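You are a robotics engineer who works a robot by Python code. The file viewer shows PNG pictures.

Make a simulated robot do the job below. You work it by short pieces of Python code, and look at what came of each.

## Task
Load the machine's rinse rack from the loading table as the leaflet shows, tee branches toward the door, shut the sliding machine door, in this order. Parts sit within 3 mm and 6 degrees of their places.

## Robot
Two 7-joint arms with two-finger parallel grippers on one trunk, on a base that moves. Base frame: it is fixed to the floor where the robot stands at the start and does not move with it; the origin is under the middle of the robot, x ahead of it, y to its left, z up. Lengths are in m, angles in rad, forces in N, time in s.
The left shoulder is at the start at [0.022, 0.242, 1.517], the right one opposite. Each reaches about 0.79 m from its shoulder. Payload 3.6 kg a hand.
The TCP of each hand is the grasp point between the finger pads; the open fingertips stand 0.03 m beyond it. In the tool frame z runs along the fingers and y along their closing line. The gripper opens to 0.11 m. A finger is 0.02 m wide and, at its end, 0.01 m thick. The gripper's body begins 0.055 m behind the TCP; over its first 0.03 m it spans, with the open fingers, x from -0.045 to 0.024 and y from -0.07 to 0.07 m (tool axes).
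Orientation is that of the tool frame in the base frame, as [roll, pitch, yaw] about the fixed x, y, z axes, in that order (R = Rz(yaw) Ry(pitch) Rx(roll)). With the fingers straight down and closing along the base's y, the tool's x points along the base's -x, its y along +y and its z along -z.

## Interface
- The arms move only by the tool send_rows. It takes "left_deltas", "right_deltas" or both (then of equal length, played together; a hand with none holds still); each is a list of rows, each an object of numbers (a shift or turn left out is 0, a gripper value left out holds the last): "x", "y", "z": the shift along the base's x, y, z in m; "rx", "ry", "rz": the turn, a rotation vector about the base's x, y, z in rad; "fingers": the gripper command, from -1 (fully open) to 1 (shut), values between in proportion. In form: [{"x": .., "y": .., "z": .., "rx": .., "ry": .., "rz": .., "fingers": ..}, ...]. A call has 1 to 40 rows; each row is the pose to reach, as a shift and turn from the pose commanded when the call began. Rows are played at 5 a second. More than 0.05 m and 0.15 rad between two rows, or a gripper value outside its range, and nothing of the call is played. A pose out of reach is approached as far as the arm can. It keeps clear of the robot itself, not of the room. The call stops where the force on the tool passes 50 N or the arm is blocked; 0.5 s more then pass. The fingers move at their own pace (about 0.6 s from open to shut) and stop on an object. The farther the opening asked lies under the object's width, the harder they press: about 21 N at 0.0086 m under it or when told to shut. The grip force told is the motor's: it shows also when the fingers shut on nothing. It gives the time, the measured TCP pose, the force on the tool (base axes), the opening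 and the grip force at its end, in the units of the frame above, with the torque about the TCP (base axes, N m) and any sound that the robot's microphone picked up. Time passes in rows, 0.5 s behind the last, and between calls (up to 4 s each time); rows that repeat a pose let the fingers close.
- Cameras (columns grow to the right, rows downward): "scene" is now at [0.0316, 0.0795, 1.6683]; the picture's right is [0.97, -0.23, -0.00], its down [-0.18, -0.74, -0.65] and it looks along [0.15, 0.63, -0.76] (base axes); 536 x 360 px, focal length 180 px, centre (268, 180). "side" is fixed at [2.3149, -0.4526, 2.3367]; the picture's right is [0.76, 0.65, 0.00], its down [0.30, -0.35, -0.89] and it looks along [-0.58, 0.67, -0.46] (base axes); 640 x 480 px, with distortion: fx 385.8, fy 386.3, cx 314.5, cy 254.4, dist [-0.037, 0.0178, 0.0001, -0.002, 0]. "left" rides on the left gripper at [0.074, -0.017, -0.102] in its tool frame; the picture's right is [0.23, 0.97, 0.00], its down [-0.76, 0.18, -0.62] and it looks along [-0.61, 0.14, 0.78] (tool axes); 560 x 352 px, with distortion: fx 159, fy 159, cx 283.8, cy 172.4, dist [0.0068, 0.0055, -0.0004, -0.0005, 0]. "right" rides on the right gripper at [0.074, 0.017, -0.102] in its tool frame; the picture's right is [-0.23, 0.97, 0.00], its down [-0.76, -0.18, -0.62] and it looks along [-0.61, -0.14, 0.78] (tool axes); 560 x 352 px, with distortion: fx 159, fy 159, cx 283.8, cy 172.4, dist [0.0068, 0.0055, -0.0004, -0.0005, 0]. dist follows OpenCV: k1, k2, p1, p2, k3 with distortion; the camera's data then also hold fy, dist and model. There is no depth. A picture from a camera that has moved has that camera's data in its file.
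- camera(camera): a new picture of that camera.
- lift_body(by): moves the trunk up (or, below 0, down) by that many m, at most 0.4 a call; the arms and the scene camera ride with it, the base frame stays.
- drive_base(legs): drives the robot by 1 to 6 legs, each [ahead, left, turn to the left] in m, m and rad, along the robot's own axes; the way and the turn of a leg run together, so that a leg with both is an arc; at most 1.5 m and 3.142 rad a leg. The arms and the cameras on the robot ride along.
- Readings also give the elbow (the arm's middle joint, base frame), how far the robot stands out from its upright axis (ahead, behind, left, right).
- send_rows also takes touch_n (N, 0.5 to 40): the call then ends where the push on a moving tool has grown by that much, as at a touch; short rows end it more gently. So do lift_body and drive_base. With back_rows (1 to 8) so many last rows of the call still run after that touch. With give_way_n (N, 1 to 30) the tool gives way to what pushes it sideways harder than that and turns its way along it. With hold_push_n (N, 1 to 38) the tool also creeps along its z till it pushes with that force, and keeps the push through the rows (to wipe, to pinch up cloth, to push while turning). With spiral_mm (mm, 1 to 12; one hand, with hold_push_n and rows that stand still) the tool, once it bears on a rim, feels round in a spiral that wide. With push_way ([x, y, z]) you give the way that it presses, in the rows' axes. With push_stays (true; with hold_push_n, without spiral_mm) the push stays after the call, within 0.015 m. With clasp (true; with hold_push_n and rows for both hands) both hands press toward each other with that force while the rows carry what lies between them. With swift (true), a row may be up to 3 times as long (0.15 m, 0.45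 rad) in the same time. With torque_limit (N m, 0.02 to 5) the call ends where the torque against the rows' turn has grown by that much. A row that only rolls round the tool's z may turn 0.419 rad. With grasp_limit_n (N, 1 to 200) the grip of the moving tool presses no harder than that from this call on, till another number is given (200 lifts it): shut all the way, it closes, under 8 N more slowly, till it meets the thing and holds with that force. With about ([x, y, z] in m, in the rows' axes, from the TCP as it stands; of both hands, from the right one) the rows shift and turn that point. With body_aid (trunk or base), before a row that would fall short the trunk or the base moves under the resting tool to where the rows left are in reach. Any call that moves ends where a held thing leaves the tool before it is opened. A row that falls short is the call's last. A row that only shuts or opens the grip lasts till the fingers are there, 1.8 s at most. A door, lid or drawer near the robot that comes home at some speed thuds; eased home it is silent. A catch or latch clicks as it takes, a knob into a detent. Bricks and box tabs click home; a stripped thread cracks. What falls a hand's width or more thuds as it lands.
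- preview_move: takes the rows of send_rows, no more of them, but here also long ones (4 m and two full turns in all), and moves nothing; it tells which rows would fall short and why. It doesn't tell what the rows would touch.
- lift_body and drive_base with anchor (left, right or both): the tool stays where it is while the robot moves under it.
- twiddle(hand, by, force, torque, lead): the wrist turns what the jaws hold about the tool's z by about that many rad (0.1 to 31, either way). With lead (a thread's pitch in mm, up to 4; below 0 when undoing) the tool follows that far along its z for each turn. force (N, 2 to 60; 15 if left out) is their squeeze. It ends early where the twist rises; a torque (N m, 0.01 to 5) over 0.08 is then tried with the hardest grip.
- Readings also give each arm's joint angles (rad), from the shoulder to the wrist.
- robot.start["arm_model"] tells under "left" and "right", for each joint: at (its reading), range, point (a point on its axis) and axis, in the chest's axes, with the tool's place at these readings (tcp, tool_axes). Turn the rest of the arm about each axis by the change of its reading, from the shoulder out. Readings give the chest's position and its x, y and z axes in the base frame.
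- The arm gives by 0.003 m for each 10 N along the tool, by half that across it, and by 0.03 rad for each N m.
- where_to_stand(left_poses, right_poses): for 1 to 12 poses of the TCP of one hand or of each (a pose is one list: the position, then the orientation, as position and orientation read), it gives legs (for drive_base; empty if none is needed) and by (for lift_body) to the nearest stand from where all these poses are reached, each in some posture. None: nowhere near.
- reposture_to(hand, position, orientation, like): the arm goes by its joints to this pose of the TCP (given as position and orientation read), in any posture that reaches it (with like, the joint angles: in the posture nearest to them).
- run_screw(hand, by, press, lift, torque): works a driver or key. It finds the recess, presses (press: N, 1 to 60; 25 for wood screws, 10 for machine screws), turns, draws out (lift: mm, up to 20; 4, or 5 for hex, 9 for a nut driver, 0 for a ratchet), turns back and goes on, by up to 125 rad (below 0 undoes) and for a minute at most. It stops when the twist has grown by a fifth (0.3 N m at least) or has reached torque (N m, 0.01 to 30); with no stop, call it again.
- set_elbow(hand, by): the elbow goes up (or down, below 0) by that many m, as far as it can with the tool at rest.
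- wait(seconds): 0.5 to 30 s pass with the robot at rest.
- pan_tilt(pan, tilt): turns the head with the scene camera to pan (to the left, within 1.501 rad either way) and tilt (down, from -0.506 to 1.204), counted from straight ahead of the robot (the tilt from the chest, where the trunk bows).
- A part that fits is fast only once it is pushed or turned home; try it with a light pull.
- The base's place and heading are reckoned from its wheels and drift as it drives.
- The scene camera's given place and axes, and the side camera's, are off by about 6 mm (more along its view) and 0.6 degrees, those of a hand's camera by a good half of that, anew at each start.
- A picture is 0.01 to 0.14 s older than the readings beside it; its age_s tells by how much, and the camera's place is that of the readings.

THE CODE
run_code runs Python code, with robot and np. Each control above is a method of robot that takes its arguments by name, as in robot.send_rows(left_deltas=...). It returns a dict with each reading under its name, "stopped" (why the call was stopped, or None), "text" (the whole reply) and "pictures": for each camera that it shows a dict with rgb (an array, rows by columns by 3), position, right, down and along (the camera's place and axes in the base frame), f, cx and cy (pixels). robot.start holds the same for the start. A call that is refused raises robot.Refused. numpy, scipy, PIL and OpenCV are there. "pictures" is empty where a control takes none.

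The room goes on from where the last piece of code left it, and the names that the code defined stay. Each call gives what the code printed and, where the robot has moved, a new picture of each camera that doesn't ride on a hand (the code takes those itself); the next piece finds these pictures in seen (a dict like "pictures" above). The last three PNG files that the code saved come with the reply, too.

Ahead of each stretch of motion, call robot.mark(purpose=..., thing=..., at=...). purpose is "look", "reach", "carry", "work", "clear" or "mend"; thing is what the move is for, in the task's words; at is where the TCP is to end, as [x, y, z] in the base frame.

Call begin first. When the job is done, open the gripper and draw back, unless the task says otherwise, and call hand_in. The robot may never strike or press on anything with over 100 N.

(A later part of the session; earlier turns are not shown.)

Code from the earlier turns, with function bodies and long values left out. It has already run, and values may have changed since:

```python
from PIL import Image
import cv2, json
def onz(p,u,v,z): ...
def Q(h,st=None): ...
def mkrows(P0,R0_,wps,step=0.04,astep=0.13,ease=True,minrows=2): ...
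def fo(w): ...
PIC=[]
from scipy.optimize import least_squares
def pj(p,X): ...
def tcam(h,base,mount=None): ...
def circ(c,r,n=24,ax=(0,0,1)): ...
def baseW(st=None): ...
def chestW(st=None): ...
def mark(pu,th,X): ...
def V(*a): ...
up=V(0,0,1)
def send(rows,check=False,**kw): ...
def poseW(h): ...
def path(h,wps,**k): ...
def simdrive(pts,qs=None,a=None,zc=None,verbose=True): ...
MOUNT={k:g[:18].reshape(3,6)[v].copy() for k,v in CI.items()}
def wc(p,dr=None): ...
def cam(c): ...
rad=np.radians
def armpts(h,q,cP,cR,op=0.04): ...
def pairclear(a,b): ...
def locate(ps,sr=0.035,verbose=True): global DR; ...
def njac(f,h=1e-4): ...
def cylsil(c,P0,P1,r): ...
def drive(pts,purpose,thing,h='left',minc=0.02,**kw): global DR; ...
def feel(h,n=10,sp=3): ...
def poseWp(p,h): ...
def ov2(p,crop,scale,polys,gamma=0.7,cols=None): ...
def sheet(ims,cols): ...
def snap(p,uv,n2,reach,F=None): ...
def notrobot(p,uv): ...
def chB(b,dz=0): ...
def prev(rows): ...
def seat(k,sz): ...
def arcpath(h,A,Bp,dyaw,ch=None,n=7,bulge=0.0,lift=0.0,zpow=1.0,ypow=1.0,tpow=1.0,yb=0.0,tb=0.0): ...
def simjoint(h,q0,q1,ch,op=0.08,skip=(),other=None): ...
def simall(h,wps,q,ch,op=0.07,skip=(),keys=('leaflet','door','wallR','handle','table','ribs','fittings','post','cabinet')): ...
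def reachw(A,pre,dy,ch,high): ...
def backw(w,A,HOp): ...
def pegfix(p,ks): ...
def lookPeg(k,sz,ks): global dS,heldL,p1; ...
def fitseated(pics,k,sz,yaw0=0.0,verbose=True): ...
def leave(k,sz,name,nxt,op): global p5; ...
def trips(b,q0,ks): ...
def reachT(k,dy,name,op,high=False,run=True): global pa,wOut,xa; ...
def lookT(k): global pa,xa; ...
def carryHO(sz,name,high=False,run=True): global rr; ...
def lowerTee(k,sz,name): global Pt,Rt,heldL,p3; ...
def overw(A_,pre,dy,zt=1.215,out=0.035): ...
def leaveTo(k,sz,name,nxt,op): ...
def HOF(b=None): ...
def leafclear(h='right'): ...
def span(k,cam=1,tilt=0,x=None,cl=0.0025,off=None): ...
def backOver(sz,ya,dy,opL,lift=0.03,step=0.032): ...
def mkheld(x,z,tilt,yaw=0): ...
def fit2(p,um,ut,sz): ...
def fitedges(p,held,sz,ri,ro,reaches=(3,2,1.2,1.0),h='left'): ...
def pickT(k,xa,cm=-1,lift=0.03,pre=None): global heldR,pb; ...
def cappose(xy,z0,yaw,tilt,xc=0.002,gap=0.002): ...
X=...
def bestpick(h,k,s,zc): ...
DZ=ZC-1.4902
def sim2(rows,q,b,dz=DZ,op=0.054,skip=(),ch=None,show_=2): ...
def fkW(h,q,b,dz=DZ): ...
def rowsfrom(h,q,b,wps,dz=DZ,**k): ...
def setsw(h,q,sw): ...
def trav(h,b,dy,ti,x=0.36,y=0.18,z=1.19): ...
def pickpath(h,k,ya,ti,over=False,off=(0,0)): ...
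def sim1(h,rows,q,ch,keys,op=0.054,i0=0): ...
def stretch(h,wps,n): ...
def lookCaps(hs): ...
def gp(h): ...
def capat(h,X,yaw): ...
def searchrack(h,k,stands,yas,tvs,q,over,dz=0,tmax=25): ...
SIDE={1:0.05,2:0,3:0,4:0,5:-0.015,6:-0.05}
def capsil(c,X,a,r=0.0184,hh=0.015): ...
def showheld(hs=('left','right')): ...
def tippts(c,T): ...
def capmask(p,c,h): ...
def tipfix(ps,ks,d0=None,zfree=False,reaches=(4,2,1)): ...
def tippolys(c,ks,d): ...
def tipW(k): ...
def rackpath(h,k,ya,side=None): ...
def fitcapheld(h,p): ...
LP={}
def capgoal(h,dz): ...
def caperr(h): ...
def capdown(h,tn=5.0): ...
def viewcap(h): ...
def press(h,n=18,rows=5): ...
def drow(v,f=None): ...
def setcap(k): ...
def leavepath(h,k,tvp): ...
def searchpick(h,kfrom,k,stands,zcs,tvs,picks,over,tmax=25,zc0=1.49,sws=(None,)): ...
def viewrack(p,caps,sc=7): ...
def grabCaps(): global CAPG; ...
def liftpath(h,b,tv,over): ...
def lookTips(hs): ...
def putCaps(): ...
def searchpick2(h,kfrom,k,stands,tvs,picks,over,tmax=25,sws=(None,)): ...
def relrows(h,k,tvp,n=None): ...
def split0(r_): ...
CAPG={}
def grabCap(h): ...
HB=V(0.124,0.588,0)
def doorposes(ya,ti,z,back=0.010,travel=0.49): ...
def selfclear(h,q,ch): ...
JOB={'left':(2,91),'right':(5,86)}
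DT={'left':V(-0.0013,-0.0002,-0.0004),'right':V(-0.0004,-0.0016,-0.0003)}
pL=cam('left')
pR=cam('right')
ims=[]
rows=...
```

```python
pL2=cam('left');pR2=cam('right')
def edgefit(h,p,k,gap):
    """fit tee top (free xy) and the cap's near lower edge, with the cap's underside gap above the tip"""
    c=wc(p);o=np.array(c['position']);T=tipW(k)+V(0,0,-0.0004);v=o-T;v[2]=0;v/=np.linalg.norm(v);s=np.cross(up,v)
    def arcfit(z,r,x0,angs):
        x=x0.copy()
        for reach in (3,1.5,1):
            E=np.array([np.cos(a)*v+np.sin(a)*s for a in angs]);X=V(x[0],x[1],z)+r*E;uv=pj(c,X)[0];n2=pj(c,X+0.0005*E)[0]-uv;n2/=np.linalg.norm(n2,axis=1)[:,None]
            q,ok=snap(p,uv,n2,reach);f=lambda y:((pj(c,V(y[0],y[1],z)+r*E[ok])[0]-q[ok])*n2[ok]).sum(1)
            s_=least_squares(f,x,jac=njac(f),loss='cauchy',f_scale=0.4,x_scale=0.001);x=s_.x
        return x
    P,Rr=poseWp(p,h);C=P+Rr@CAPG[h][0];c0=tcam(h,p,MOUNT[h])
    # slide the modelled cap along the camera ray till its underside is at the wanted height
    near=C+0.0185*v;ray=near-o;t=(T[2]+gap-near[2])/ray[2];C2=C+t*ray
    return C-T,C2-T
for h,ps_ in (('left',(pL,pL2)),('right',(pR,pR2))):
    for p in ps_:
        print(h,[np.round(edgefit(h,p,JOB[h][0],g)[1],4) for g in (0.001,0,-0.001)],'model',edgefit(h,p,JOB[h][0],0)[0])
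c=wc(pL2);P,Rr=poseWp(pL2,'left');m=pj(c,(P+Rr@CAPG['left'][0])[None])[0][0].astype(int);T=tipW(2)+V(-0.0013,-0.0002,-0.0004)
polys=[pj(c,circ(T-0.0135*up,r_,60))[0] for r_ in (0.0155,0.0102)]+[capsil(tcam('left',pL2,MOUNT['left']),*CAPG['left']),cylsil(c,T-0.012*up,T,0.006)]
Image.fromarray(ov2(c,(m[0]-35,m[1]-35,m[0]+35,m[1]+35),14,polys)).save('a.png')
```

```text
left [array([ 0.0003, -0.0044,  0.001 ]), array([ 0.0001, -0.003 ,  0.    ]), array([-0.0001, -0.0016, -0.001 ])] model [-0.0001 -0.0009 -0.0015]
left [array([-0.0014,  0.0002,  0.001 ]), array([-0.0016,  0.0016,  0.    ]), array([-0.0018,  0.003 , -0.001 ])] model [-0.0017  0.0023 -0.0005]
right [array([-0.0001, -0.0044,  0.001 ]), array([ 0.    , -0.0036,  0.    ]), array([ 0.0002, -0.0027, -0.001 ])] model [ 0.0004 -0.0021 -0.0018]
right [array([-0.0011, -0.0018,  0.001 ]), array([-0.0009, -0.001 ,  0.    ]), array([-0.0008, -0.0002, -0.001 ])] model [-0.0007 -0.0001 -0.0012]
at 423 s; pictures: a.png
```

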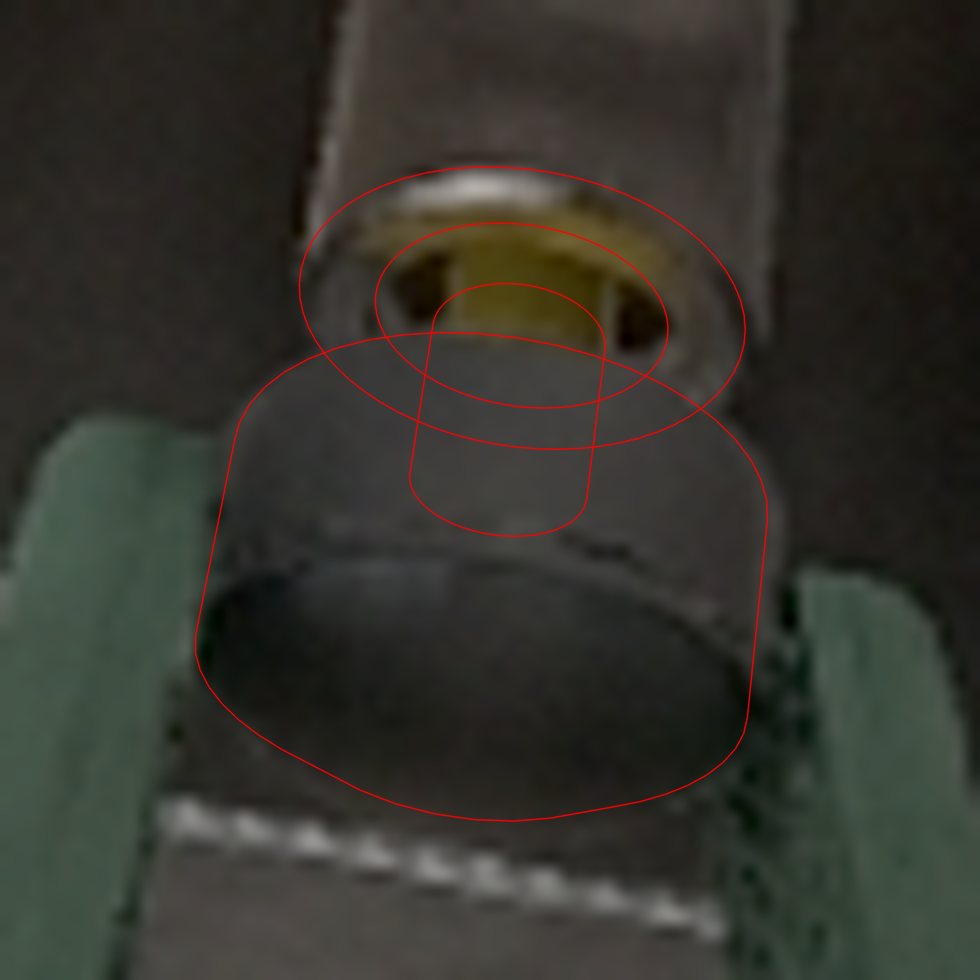

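```python
DT['left']=V(-0.0018,0.0005,-0.001)
mark('mend','cap',capgoal('left',-0.012)[0])
x=feel('left',8,5);print(caperr('left'),caperr('right'))
Image.fromarray(sheet([viewcap('left'),viewcap('right')],2)[:,:1900]).save('a.png')
```

```text
STOPPED: stopped in row 3 (left hand): it sank and bears again, or is held from two sides; the commanded pose is now the measured one
left [-0.2805  0.7296  1.0462] F [-0.1 -0.7 -0.4] T [-0.    0.04  0.02] open 0.0371 20.1 q [ 0.59  0.05 -0.57  1.25  0.46 -1.51  1.08] elb [-0.435  0.384  1.187]
right [-0.076   0.7343  1.0585] F [ 0.7 -0.  -0.2] T [ 0.01  0.02 -0.03] open 0.0372 21.4 q [ 1.09  0.14 -1.28  0.9   1.24 -1.41  1.18] elb [0.07  0.434 1.294]
base [-0.2094  0.1543  1.4978] chest z 1.4408 t 425.4
NOTE ['the left tool went since the first touch: [0.0, -0.0003, -0.0078]', 'stopped in row 3 (left hand): it sank and bears again, or is held from two sides; the commanded pose is now the measured one']
[ 0.001   0.0015 -0.0115] [ 0.0005 -0.0001 -0.    ]
at 425 s; pictures: scene, side, a.png
```

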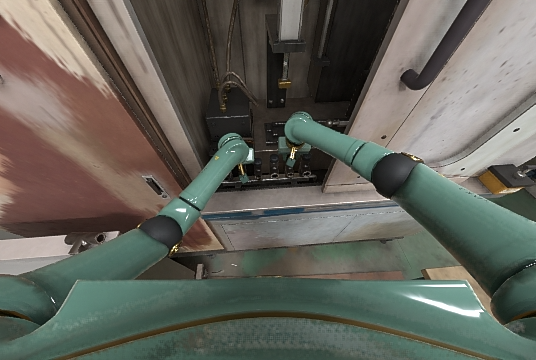

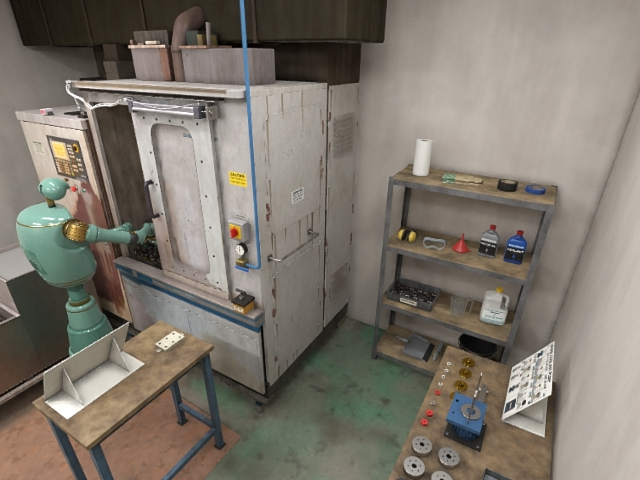

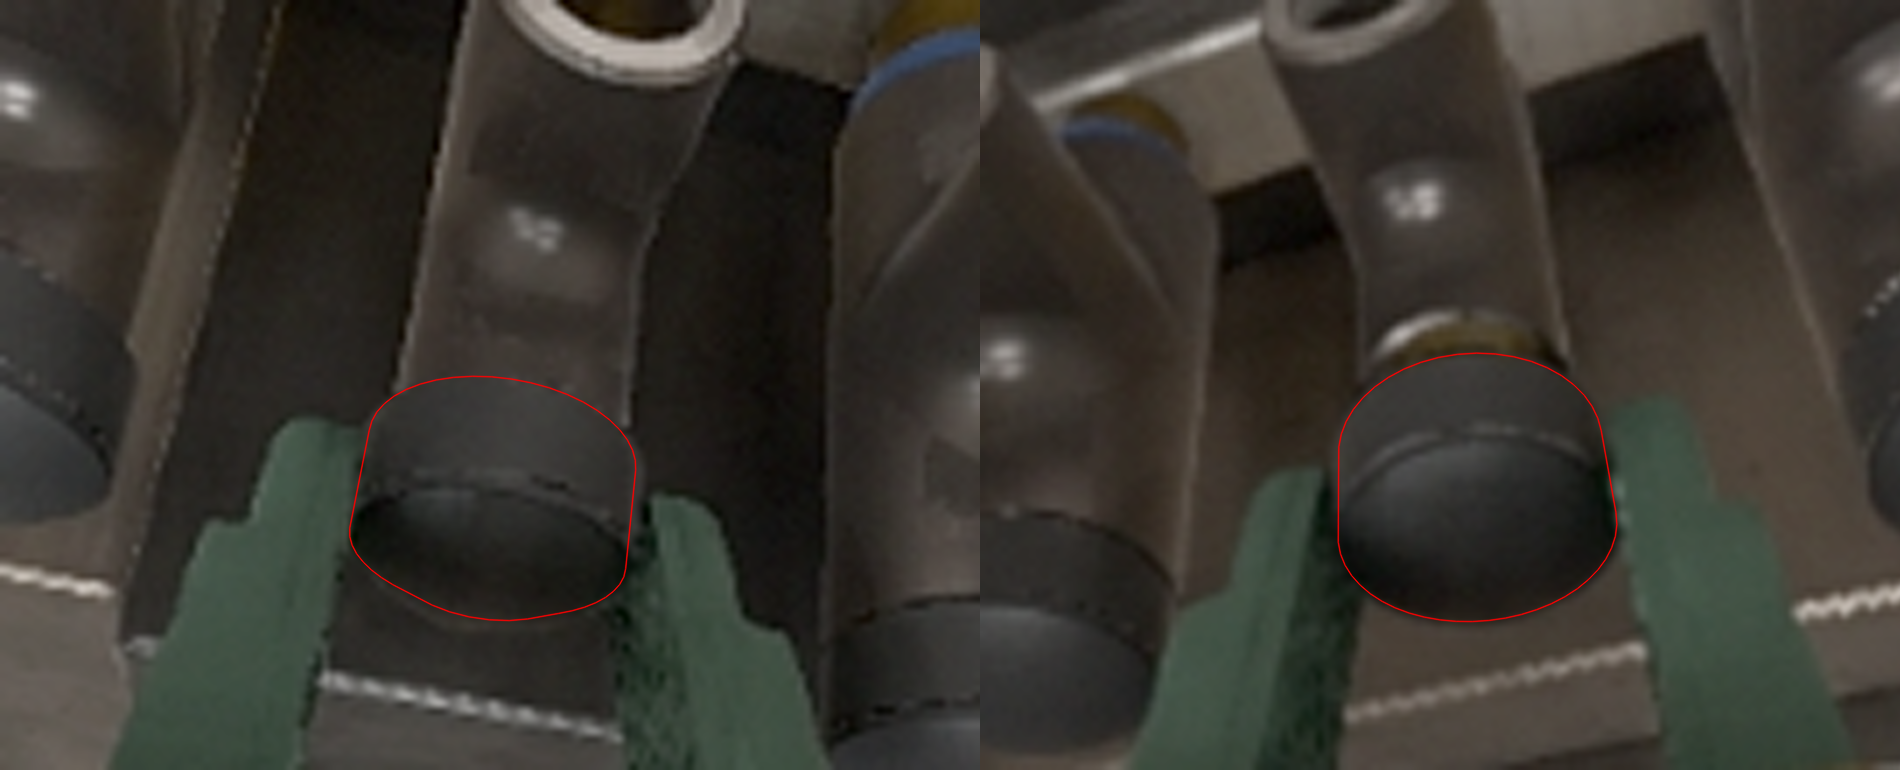

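```python
mark('carry','cap',capgoal('right',-0.012)[0])
send({'right':[capgoal('right',z)+(None,) for z in [-0.003,-0.008,-0.0138]]},touch_n=6.0)
for h in JOB: print(h,caperr(h))
Image.fromarray(sheet([viewcap('left'),viewcap('right')],2)[:,:1900]).save('a.png')
```

```text
left [-0.2821  0.7292  1.0478] F [ 0.  -0.4 -0.5] T [-0.02  0.    0.01] open 0.0371 21.2 q [ 0.59  0.05 -0.57  1.25  0.45 -1.51  1.08] elb [-0.435  0.384  1.187]
right [-0.0768  0.7345  1.0468] F [ 0.6 -0.4  5.1] T [ 0.03 -0.06 -0.04] open 0.0372 21.2 q [ 1.07  0.12 -1.28  0.85  1.22 -1.36  1.14] elb [0.062 0.436 1.288]
base [-0.2094  0.1543  1.4978] chest z 1.441 t 426.5
left [-0.0005  0.001  -0.0099]
right [-0.0001  0.0002 -0.0117]
at 427 s; pictures: scene, side, a.png
```

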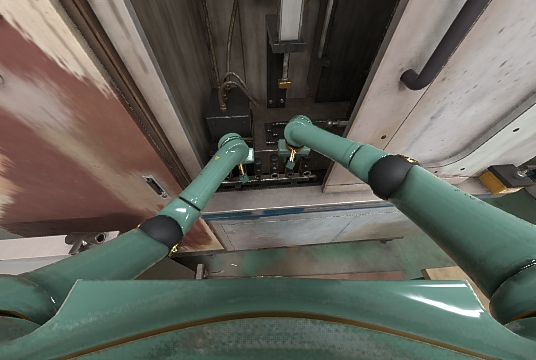

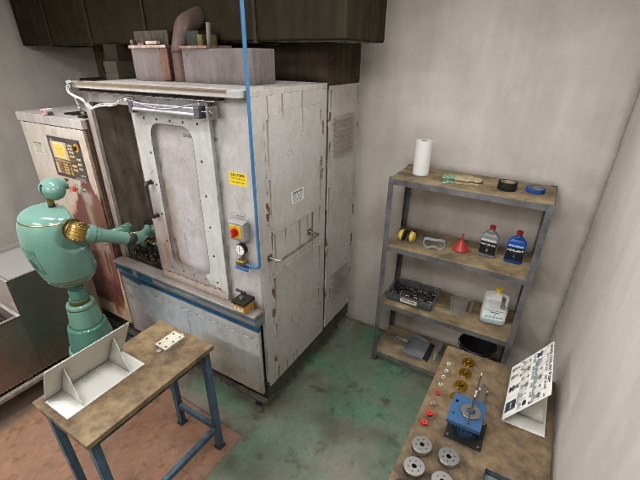

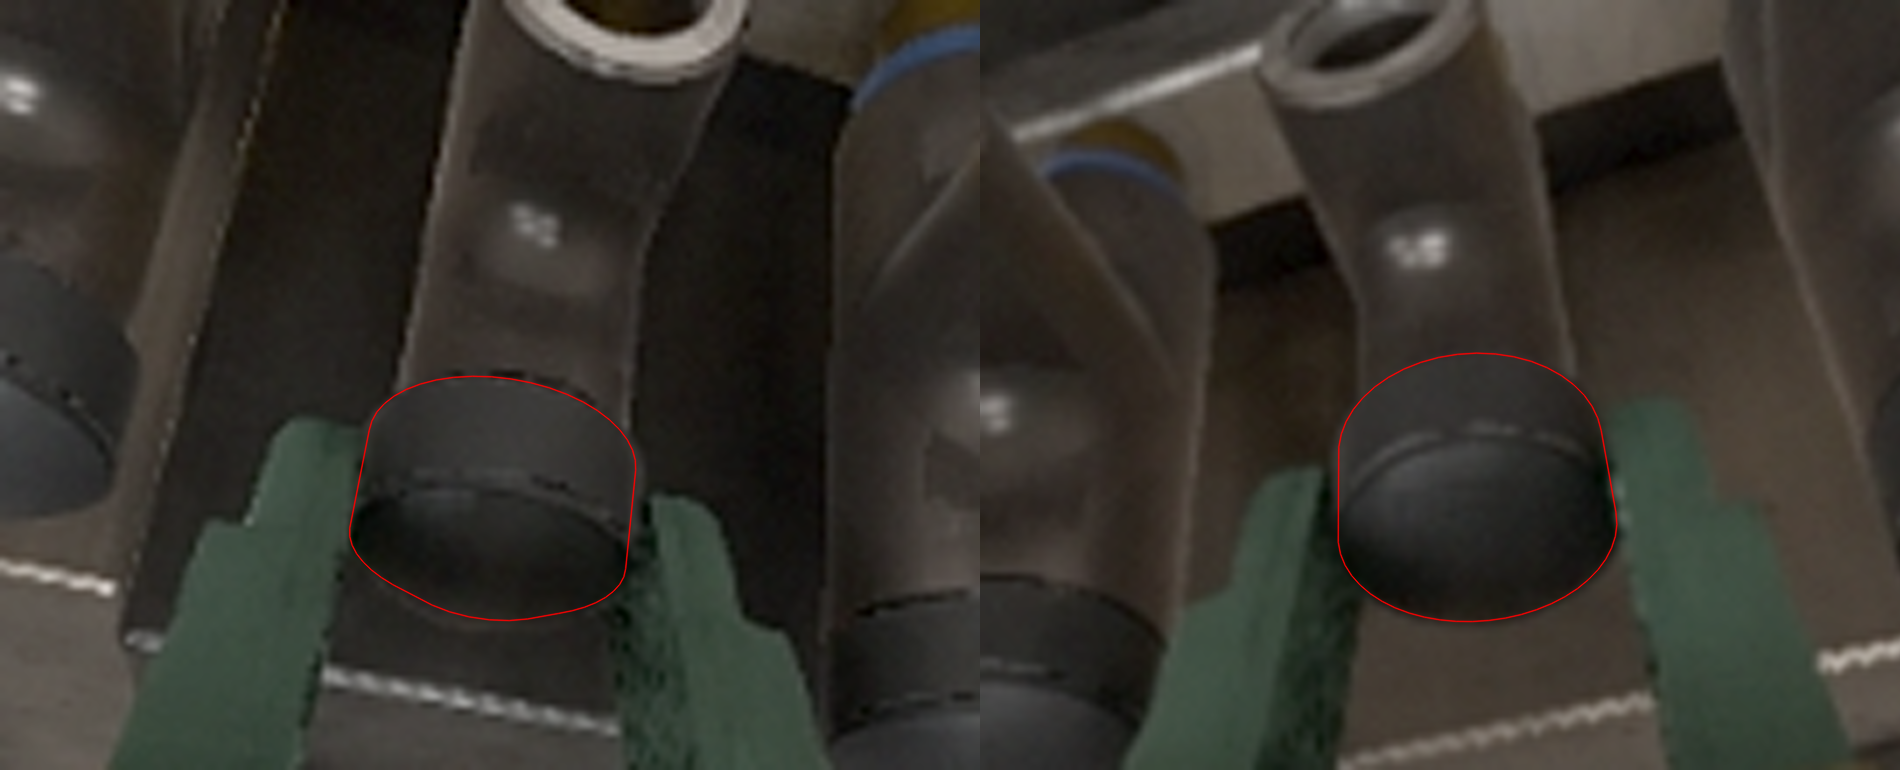

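```python
b0=baseW();qa={h:Q(h) for h in ('left','right')};SIDE[2]=0;SIDE[5]=0
def leavepath(h,k,tvp):
    P,Rr=poseW(h);return [(P+V(0,0,0.034)-0.008*Rr[:,2],Rr),(P+V(SIDE[k],-0.095,0.058),Rr),tvp]
def relrows(h,k,tvp,dz,op,n=None):
    P,Rr=poseW(h);wp=leavepath(h,k,tvp);wp[-1]=wp[-1]+(fo(op),);P0=P+dz*up
    return [(P0,Rr,None),(P0,Rr,fo(0.047))]+(path(h,wp,step=0.045) if n is None else stretch(h,wp,n))
tl=trav('left',b0,0,35,0.36,0.15,1.10);tr=trav('right',b0,10,35,0.39,0.17,1.19)
rr=relrows('right',5,tr,0.002,0.06);rl=relrows('left',2,tl,-0.001,0.11,len(rr)-2)
q1=sim2({'left':rl,'right':rr},qa,None,ch=chestW(),op=0.047,show_=8,skip=('R2','R5','R2b','R5b','peg2','peg5'))
print(prev({'left':rl,'right':rr}))
for T in [(-0.21,0.03,86),(-0.21,0.0,90),(-0.25,0.02,90),(-0.21,0.05,86)]:
    b=V(T[0],T[1],rad(T[2]));ch=chB(b,DZ);print(T,simdrive([b],q1,b0,1.44,verbose=False)[0])
    for ya,ti,z in ((90,70,1.47),(90,80,1.47),(97,70,1.47),(90,65,1.5)):
        pre,g,e=doorposes(ya,ti,z)
        r1=mkrows(*fkW('right',q1['right'],b),[pre],step=0.045);q3,s,i3=sim1('right',r1,q1['right'],ch,('door','handle'),0.06)
        q4,s,i4=sim1('right',mkrows(*pre,[g]),q3,ch,('door',),0.06);q5,s,i5=sim1('right',mkrows(*g,[e]),q4,ch,('door','post','cabinet','latch'),0.025)
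        print('  ',ya,ti,z,len(r1),i3,'|',i5,np.round(q5,1),selfclear('right',q5,ch),round(pairclear(armpts('left',q1['left'],*ch),armpts('right',q5,*ch)),3))
```

```text
n10 e0.000 mg(0.15, 'r4') dq0.30 j6 1.38 pair 0.081 [(0.009, 'K4', 'r', 'hand', 0), (0.01, 'K1', 'l', 'hand', 1), (0.012, 'K6', 'r', 'hand', 0), (0.015, 'K3', 'l', 'hand', 1), (0.015, 'R1', 'l', 'hand', 1), (0.015, 'R4', 'r', 'hand', 1), (0.017, 'R6', 'r', 'hand', 1), (0.02, 'R1b', 'l', 'hand', 0)] sw [15, 76] [[-0.0, 0.2, -0.5, 2.3, 0.5, -2.0, 1.2], [1.0, 0.9, -1.3, 2.4, 1.2, -1.8, 1.8]]
every row is in reach
(-0.21, 0.03, 86) (0.077, 'door', 'right', 'hand', (-0.21, 0.15, 1.5))
   90 70 1.47 9 (0.0, 0.1, 1.42, 0.06, (0.035, 'handle', 'hand', 8), 71) | (0.02, 0.02, 1.41, 0.17, (0.019, 'door', 'hand', 0), 80) [ 1.7 -0.4 -1.3  1.   0.9 -1.8  1.8] 0.095 0.156
   90 80 1.47 9 (0.0, 0.08, 1.24, 0.08, (0.036, 'handle', 'hand', 8), 74) | (0.01, 0.02, 1.24, 0.17, (0.02, 'door', 'hand', 1), 73) [ 1.5 -0.4 -1.3  1.1  0.6 -1.8  1.8] 0.09 0.141
   97 70 1.47 9 (0.0, 0.11, 1.19, 0.09, (0.035, 'handle', 'hand', 8), 72) | (0.0, 0.07, 1.25, 0.16, (0.017, 'door', 'hand', 1), 75) [ 1.6 -0.3 -1.3  1.2  0.8 -1.7  1.7] 0.101 0.15
   90 65 1.5 9 (0.0, 0.11, 1.6, 0.08, (0.035, 'handle', 'hand', 8), 67) | (0.03, 0.02, 1.57, 0.19, (0.02, 'door', 'hand', 2), 86) [ 1.8 -0.4 -1.3  0.9  1.1 -1.8  1.8] 0.101 0.196
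(-0.21, 0.0, 90) (0.077, 'door', 'right', 'hand', (-0.21, 0.15, 1.5))
   90 70 1.47 9 (0.0, 0.11, 1.39, 0.07, (0.035, 'handle', 'hand', 8), 72) | (0.0, 0.04, 1.38, 0.18, (0.019, 'door', 'hand', 0), 75) [ 1.6 -0.4 -1.3  1.   0.8 -1.7  1.8] 0.098 0.176
   90 80 1.47 9 (0.0, 0.08, 1.21, 0.08, (0.036, 'handle', 'hand', 8), 75) | (0.0, 0.06, 1.21, 0.17, (0.02, 'door', 'hand', 1), 70) [ 1.5 -0.3 -1.2  1.1  0.5 -1.7  1.8] 0.095 0.163
   97 70 1.47 9 (0.0, 0.11, 1.17, 0.09, (0.035, 'handle', 'hand', 8), 72) | (0.0, 0.13, 1.22, 0.16, (0.017, 'door', 'hand', 1), 74) [ 1.6 -0.3 -1.2  1.1  0.8 -1.6  1.7] 0.108 0.175
   90 65 1.5 10 (0.0, 0.11, 1.58, 0.08, (0.035, 'handle', 'hand', 9), 67) | (0.01, 0.02, 1.54, 0.2, (0.02, 'door', 'hand', 2), 81) [ 1.8 -0.4 -1.3  0.8  1.  -1.7  1.7] 0.1 0.209
(-0.25, 0.02, 90) (0.077, 'door', 'right', 'hand', (-0.21, 0.15, 1.5))
   90 70 1.47 9 (0.0, 0.08, 1.23, 0.09, (0.035, 'handle', 'hand', 8), 75) | (0.0, 0.21, 1.29, 0.14, (0.019, 'door', 'hand', 0), 74) [ 1.6 -0.2 -1.2  1.3  0.9 -1.9  1.9] 0.118 0.162
   90 80 1.47 9 (0.0, 0.06, 1.03, 0.11, (0.036, 'handle', 'hand', 8), 79) | (0.0, 0.21, 1.09, 0.14, (0.02, 'door', 'hand', 1), 68) [ 1.5 -0.2 -1.2  1.3  0.6 -1.9  1.8] 0.113 0.151
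   97 70 1.47 10 (0.0, 0.09, 1.01, 0.1, (0.035, 'handle', 'hand', 9), 76) | (0.0, 0.28, 1.13, 0.13, (0.017, 'door', 'hand', 1), 73) [ 1.6 -0.1 -1.2  1.4  0.9 -1.8  1.7] 0.127 0.16
   90 65 1.5 10 (0.0, 0.09, 1.45, 0.08, (0.035, 'handle', 'hand', 9), 68) | (0.0, 0.19, 1.48, 0.15, (0.02, 'door', 'hand', 2), 79) [ 1.7 -0.2 -1.2  1.2  1.1 -1.9  1.8] 0.122 0.194
(-0.21, 0.05, 86) (0.077, 'door', 'right', 'hand', (-0.21, 0.15, 1.5))
   90 70 1.47 9 (0.0, 0.08, 1.43, 0.06, (0.035, 'handle', 'hand', 8), 72) | (0.01, 0.02, 1.44, 0.17, (0.019, 'door', 'hand', 0), 79) [ 1.6 -0.4 -1.3  1.1  0.9 -1.9  1.9] 0.095 0.14
   90 80 1.47 9 (0.0, 0.05, 1.26, 0.08, (0.036, 'handle', 'hand', 8), 76) | (0.0, 0.02, 1.28, 0.16, (0.02, 'door', 'hand', 1), 72) [ 1.5 -0.4 -1.3  1.2  0.6 -1.9  1.9] 0.09 0.125
   97 70 1.47 9 (0.0, 0.08, 1.19, 0.09, (0.035, 'handle', 'hand', 8), 73) | (0.0, 0.09, 1.27, 0.15, (0.017, 'door', 'hand', 1), 77) [ 1.6 -0.3 -1.3  1.2  0.9 -1.8  1.8] 0.103 0.138
   90 65 1.5 9 (0.0, 0.09, 1.62, 0.07, (0.035, 'handle', 'hand', 8), 68) | (0.02, 0.02, 1.6, 0.17, (0.02, 'door', 'hand', 2), 86) [ 1.8 -0.4 -1.3  1.   1.1 -1.9  1.9] 0.101 0.18
at 427 s; pictures: scene, side
```

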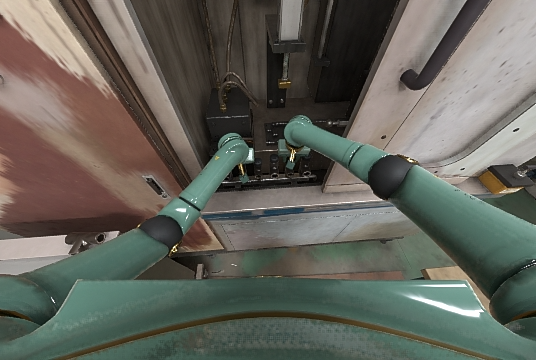

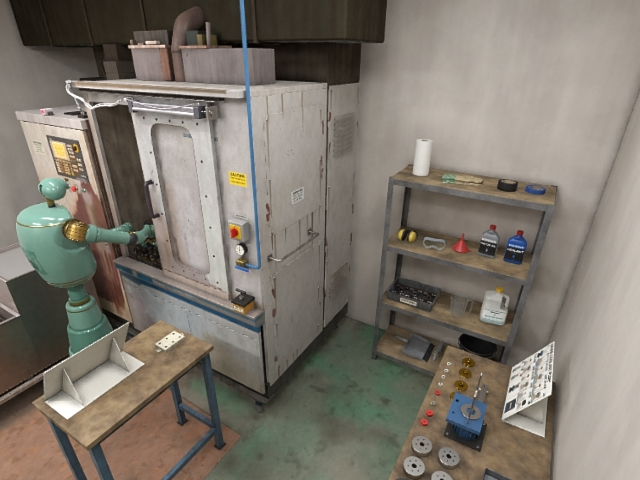

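```python
tr=trav('right',b0,10,35,0.41,0.13,1.15)
rr=relrows('right',5,tr,0.002,0.07);rl=relrows('left',2,tl,-0.001,0.11,len(rr)-2)
q1=sim2({'left':rl,'right':rr},qa,None,ch=chestW(),op=0.047,show_=4,skip=('R2','R5','R2b','R5b','peg2','peg5'))
i_=sim1('left',rl[5:],qa['left'],chestW(),('post','cabinet','K1','K3','sill'),0.11)[2];j_=sim1('right',rr[5:],qa['right'],chestW(),('door','K4','K6','sill'),0.07)[2];print(i_,j_,[r[2] for r in rl])
assert min(i_[4][0],j_[4][0])>0.012
mark('clear','cap',tl[0]);send({'left':rl,'right':rr},check=True)
CAPG={};CAPPED={1,2,3,4,5,6};setcap(2);setcap(5)
pl=cam('left');pr=cam('right');ps=cam('scene')
Image.fromarray(viewrack(pl,CAPPED)).save('a.png');Image.fromarray(viewrack(pr,CAPPED)).save('b.png');Image.fromarray(viewrack(ps,CAPPED,12)).save('c.png')
for k,sz in zip(range(1,7),'LSSLSL'): fitseated([pl,pr],k,sz)
```

```text
n10 e0.000 mg(0.24, 'l4') dq0.25 j6 1.38 pair 0.082 [(0.009, 'K4', 'r', 'hand', 0), (0.01, 'K1', 'l', 'hand', 1), (0.012, 'K6', 'r', 'hand', 0), (0.015, 'K3', 'l', 'hand', 1)] sw [15, 72] [[-0.0, 0.2, -0.5, 2.3, 0.5, -2.0, 1.2], [0.9, 0.7, -1.3, 2.2, 1.0, -1.7, 1.8]]
(0.0, 0.24, 1.96, 0.54, (0.056, 'post', 'hand', 0), 15) (0.0, 0.31, 1.74, 0.7, (0.062, 'K4', 'hand', 0), 72) [None, 0.1454545454545455, None, None, None, None, -1.0, -1.0, -1.0, -1.0]
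left [-0.3312  0.525   1.1011] F [-0.4  0.2 -0.5] T [-0.02 -0.02  0.  ] open 0.1098 0.1 q [-0.01  0.24 -0.52  2.26  0.51 -1.96  1.19] elb [-0.508  0.218  1.13 ]
right [-0.0479  0.5553  1.1486] F [-0.2  0.3  1. ] T [-0.04 -0.01  0.04] open 0.0701 0.0 q [ 0.93  0.74 -1.34  2.2   1.02 -1.74  1.76] elb [0.235 0.347 1.29 ]
base [-0.2094  0.1543  1.4978] chest z 1.4414 t 429.8
rack shift [0. 0. 0.]
rack shift [0. 0. 0.]
rack shift [0. 0. 0.]
tee 1 shift [-0.0008  0.0013  0.0001] yaw 0.6 lean [1.7 0. ] res 0.4 297
tee 2 shift [0.0011 0.0011 0.0015] yaw -0.9 lean [ 2.  -1.5] res 0.26 278
tee 3 shift [0.0003 0.0021 0.002 ] yaw -1.1 lean [ 2.8 -1.5] res 0.25 230
tee 4 shift [ 0.0003  0.0004 -0.0015] yaw -0.5 lean [-0.  -0.9] res 0.37 212
tee 5 shift [-0.0005  0.0003  0.0008] yaw -0.9 lean [ 0.8 -0.2] res 0.29 297
tee 6 shift [ 0.0001  0.001  -0.0012] yaw -0.8 lean [ 0.3 -0.6] res 0.26 258
at 430 s; pictures: scene, side, a.png, b.png, c.png
```

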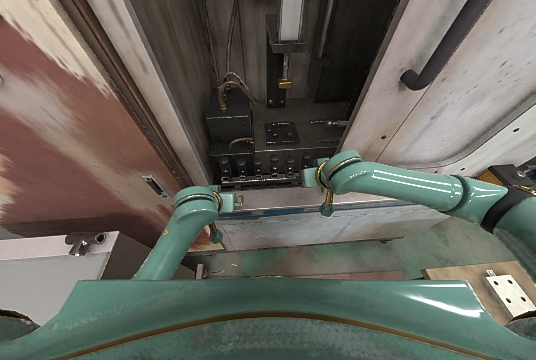

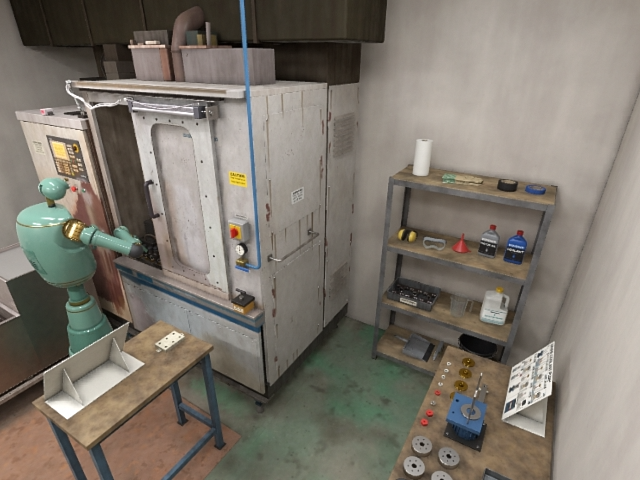

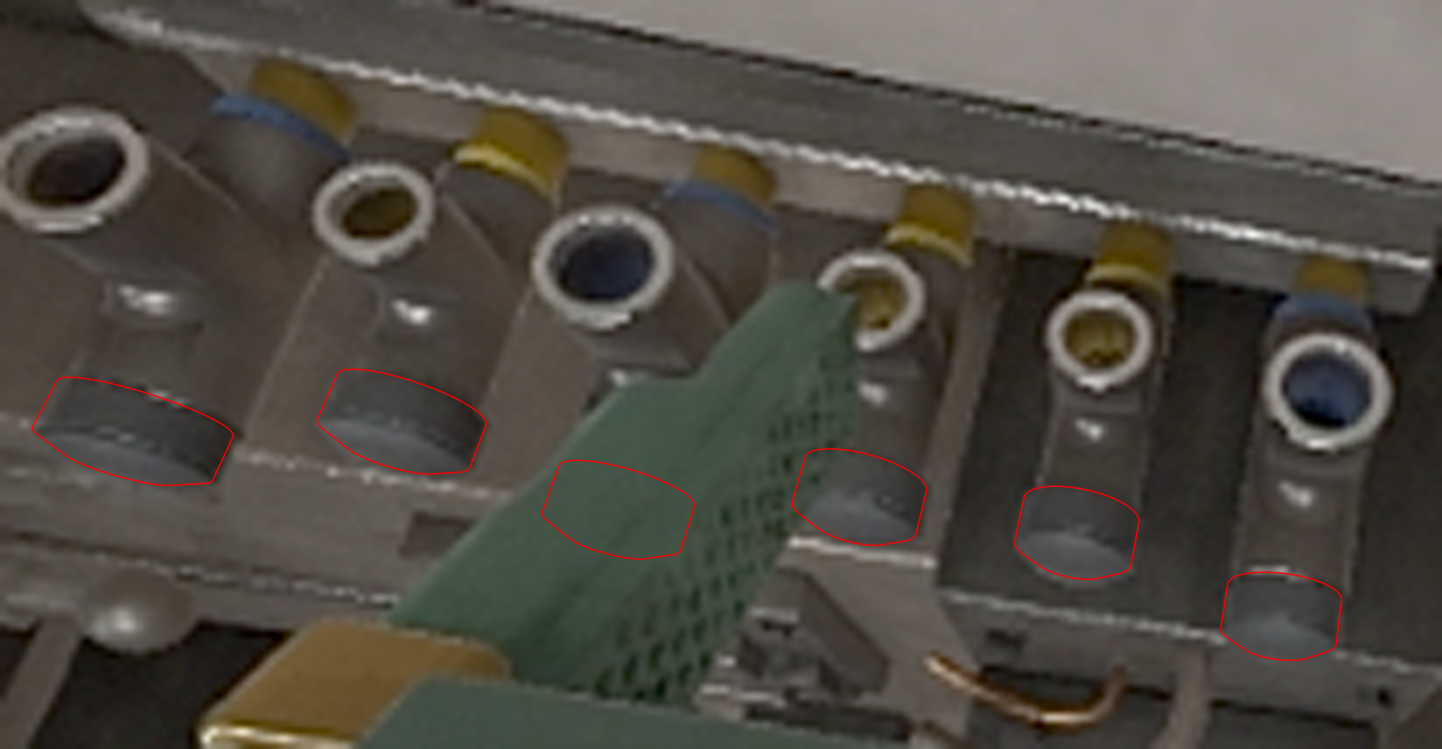

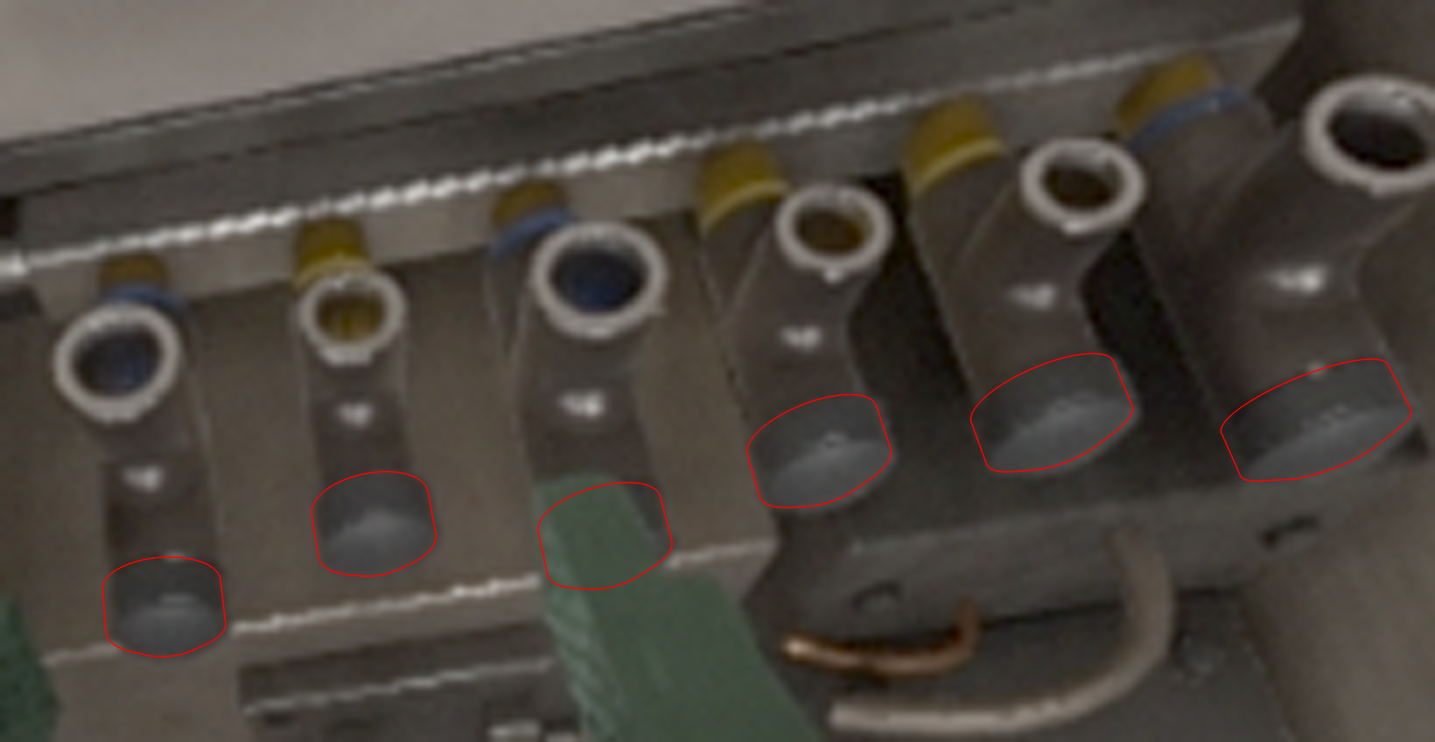

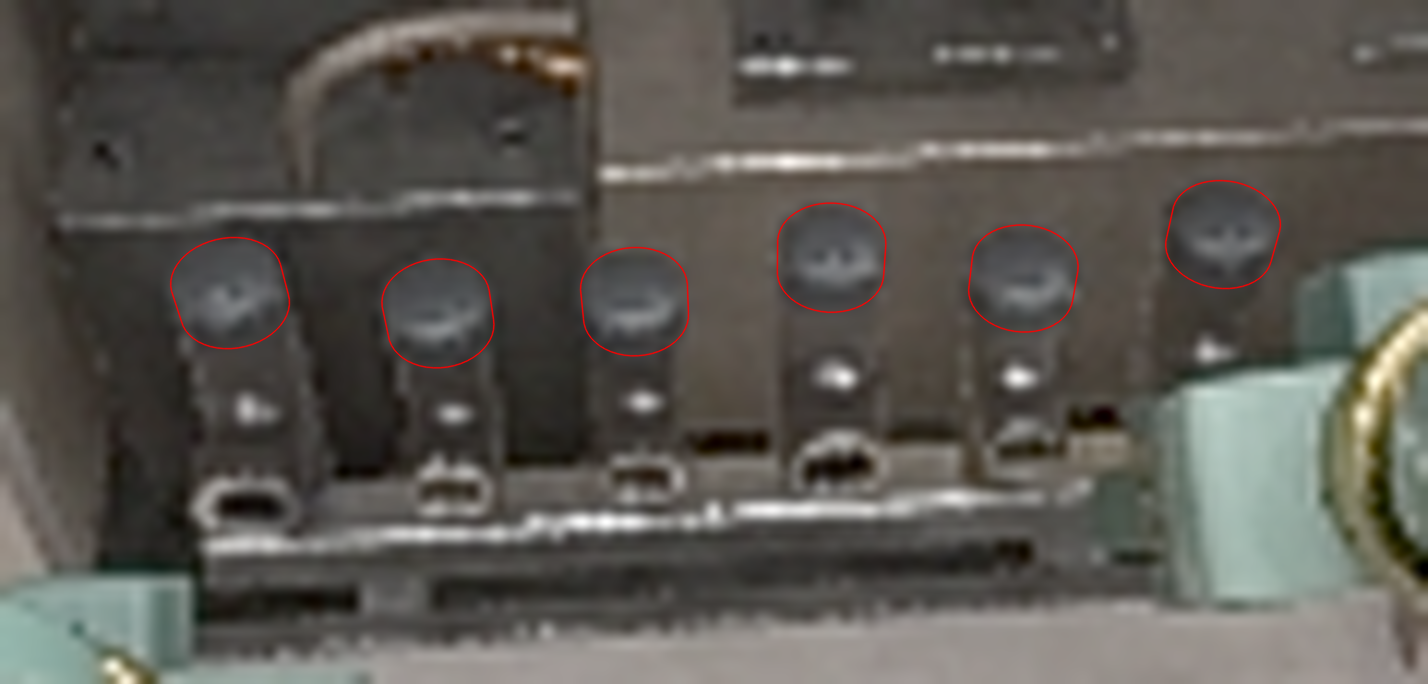

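```python
SD=V(-0.26,0.01,rad(90))
drive([SD],'reach','sliding machine door',h='right',minc=0.03)
pl=cam('left');pr=cam('right');ps=cam('scene');pside=cam('side');locate([pl,pr,ps])
ims=[]
for p,crop,sc in ((ps,(330,0,490,120),5),(pside,(120,160,200,240),8)):
    c=wc(p);ims.append(ov2(c,crop,sc,[cylsil(c,HB+1.42*up,HB+1.60*up,0.011)]))
Image.fromarray(ims[0]).save('a.png');Image.fromarray(ims[1]).save('b.png');Image.fromarray(sheet([pl['rgb'],pr['rgb']],2)).save('c.png')
```

```text
(0.083, 'tank', 'left', 'upper', (-0.26, 0.01, 1.57)) (0.085, 'door', 'right', 'hand', (-0.21, 0.15, 1.5))
left [-0.4084  0.3717  1.1013] F [-0.5 -0.  -0.2] T [-0.01 -0.03 -0.01] open 0.1098 0.0 q [-0.01  0.24 -0.52  2.26  0.51 -1.96  1.19] elb [-0.563  0.049  1.131]
right [-0.1292  0.4219  1.1479] F [-0.3  0.8 -0.4] T [-0.03  0.02  0.  ] open 0.0701 0.1 q [ 0.93  0.73 -1.34  2.2   1.02 -1.74  1.76] elb [0.17  0.235 1.287]
base [-0.2617  0.0079  1.5702] chest z 1.4418 t 431.4
fix: base [-0.2653  0.0083  1.5626] shift [-0.0036  0.0005 -0.0076] inl 17 / 24 med 0.33 {'rdoor': 1, 'stable': 5, 'sdoor': 8, 'sfloor': 2, 'smach': 1}
at 431 s; pictures: scene, side, a.png, b.png, c.png
```

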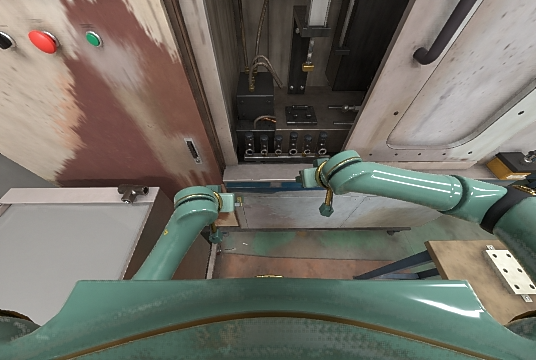

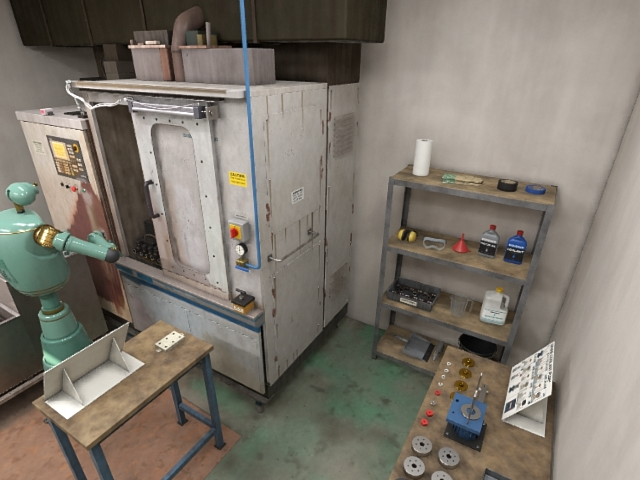

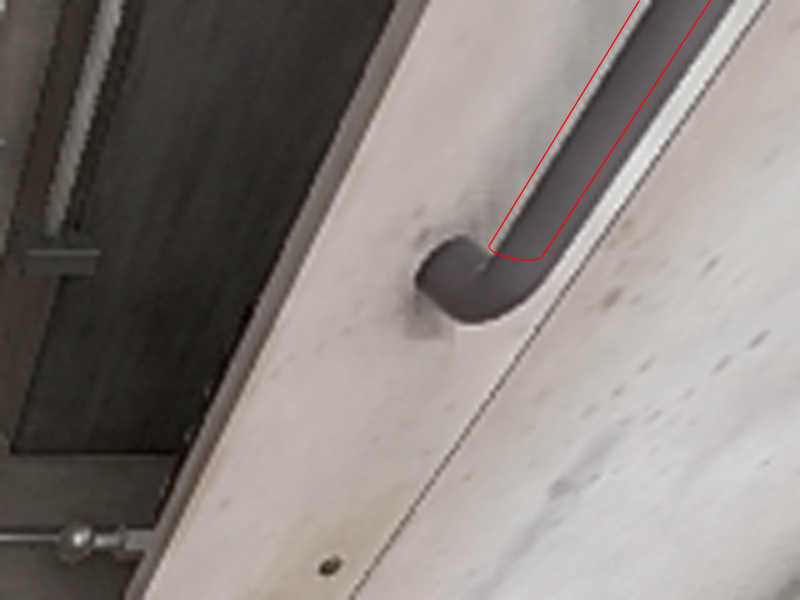

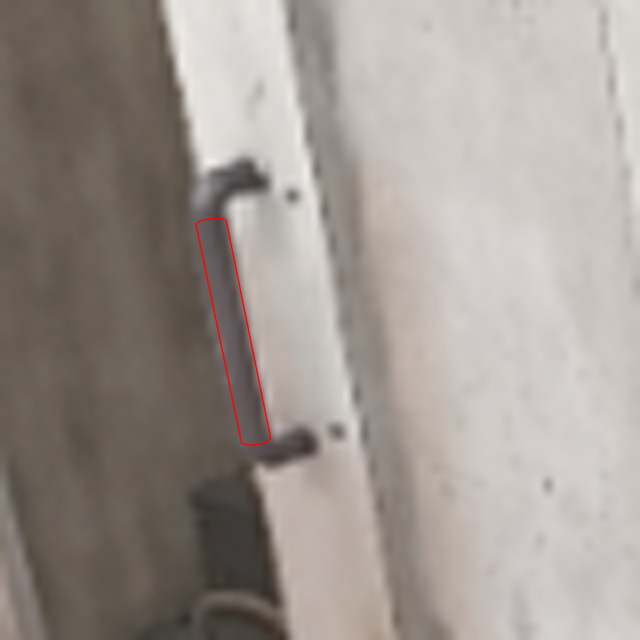

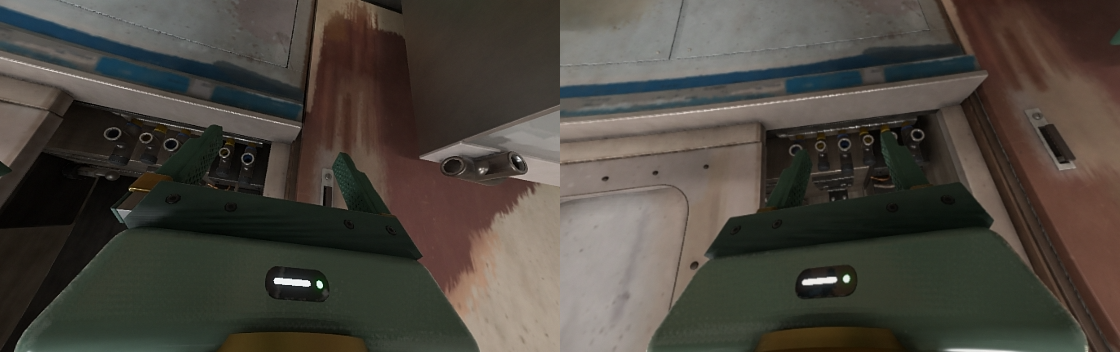

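```python
def barobs(p,x,reach,zs=np.linspace(1.435,1.59,14)):
    c=wc(p);o=np.array(c['position']);v=o-V(x[0],x[1],0);v[2]=0;v/=np.linalg.norm(v);s=np.cross(up,v)
    X=np.array([V(x[0],x[1],z)+sg*x[2]*s for z in zs for sg in (1,-1)]);N=np.array([sg*s for z in zs for sg in (1,-1)])
    if ((X-o)@np.array(c['along'])).min()<0.03: return None
    uv=pj(c,X)[0];n2=pj(c,X+0.0005*N)[0]-uv;n2/=np.linalg.norm(n2,axis=1)[:,None]
    F=cv2.GaussianBlur(p['rgb'].astype(np.float32).mean(2),(0,0),0.5);ts=np.arange(-reach-0.5,reach+0.51,0.25);U=uv[:,None]+ts[None,:,None]*n2[:,None]
    S=cv2.remap(F,U[...,0].astype(np.float32),U[...,1].astype(np.float32),cv2.INTER_LINEAR);g=S[:,4:]-S[:,:-4];j=g.argmax(1)
    ok=(g.max(1)>15)&(j>0)&(j<g.shape[1]-1)&(uv.min(1)>reach+1)&(uv[:,0]<F.shape[1]-reach-1)&(uv[:,1]<F.shape[0]-reach-1)&notrobot(p,uv)
    return (c,X[ok,2],N[ok],(uv+ts[2:-2][j][:,None]*n2)[ok],n2[ok]) if ok.sum()>5 else None
def fitbar(ps_,x,reaches=(5,2,1),prior=0.02):
    x=np.array(x,float);x0=x.copy()
    for reach in reaches:
        ob=[o for o in (barobs(p,x,reach) for p in ps_) if o]
        f=lambda y:np.concatenate([((pj(c,np.c_[np.tile(y[:2],(len(z),1)),z]+y[2]*N)[0]-q)*n2).sum(1) for c,z,N,q,n2 in ob]+[(y-x0)/V(prior,prior,0.002)])
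        s_=least_squares(f,x,jac=njac(f),loss='cauchy',f_scale=0.5,x_scale=0.001);x=s_.x
    return x,round(float(np.median(np.abs(s_.fun))),2),len(ob)
sc_=[p for p in PIC if p['name']=='scene' and 'lm' in p];print(len(sc_))
xb=fitbar(sc_,(0.128,0.582,0.011));print(xb);print(fitbar(sc_[-8:],xb[0]),fitbar([ps],xb[0],prior=0.003))
c=wc(ps);Image.fromarray(ov2(c,(330,0,490,120),5,[cylsil(c,V(*xb[0][:2],1.42),V(*xb[0][:2],1.6),xb[0][2])])).save('a.png')
X=onz(c,np.array([132,193.]),1.055) if True else None;print(X)
p0=robot.start['pictures']['scene'];p0s=robot.start['pictures']['side']
Image.fromarray(sheet([np.array(Image.fromarray(p0['rgb']).resize((804,540))),np.array(Image.fromarray(p0s['rgb'][150:420,0:402]).resize((804,540)))],2)).save('b.png')
```

```text
20
(array([0.1268, 0.5816, 0.013 ]), 0.25, 9)
(array([0.1256, 0.5804, 0.013 ]), 0.23, 5) (array([0.1261, 0.582 , 0.0129]), 0.22, 1)
Traceback (most recent call last):
  File "code270", line 20, in <module>
    X=onz(c,np.array([132,193.]),1.055) if True else None;print(X)
      ~~~^^^^^^^^^^^^^^^^^^^^^^^^^^^^^^
TypeError: onz() missing 1 required positional argument: 'z'
at 431 s; pictures: a.png
```

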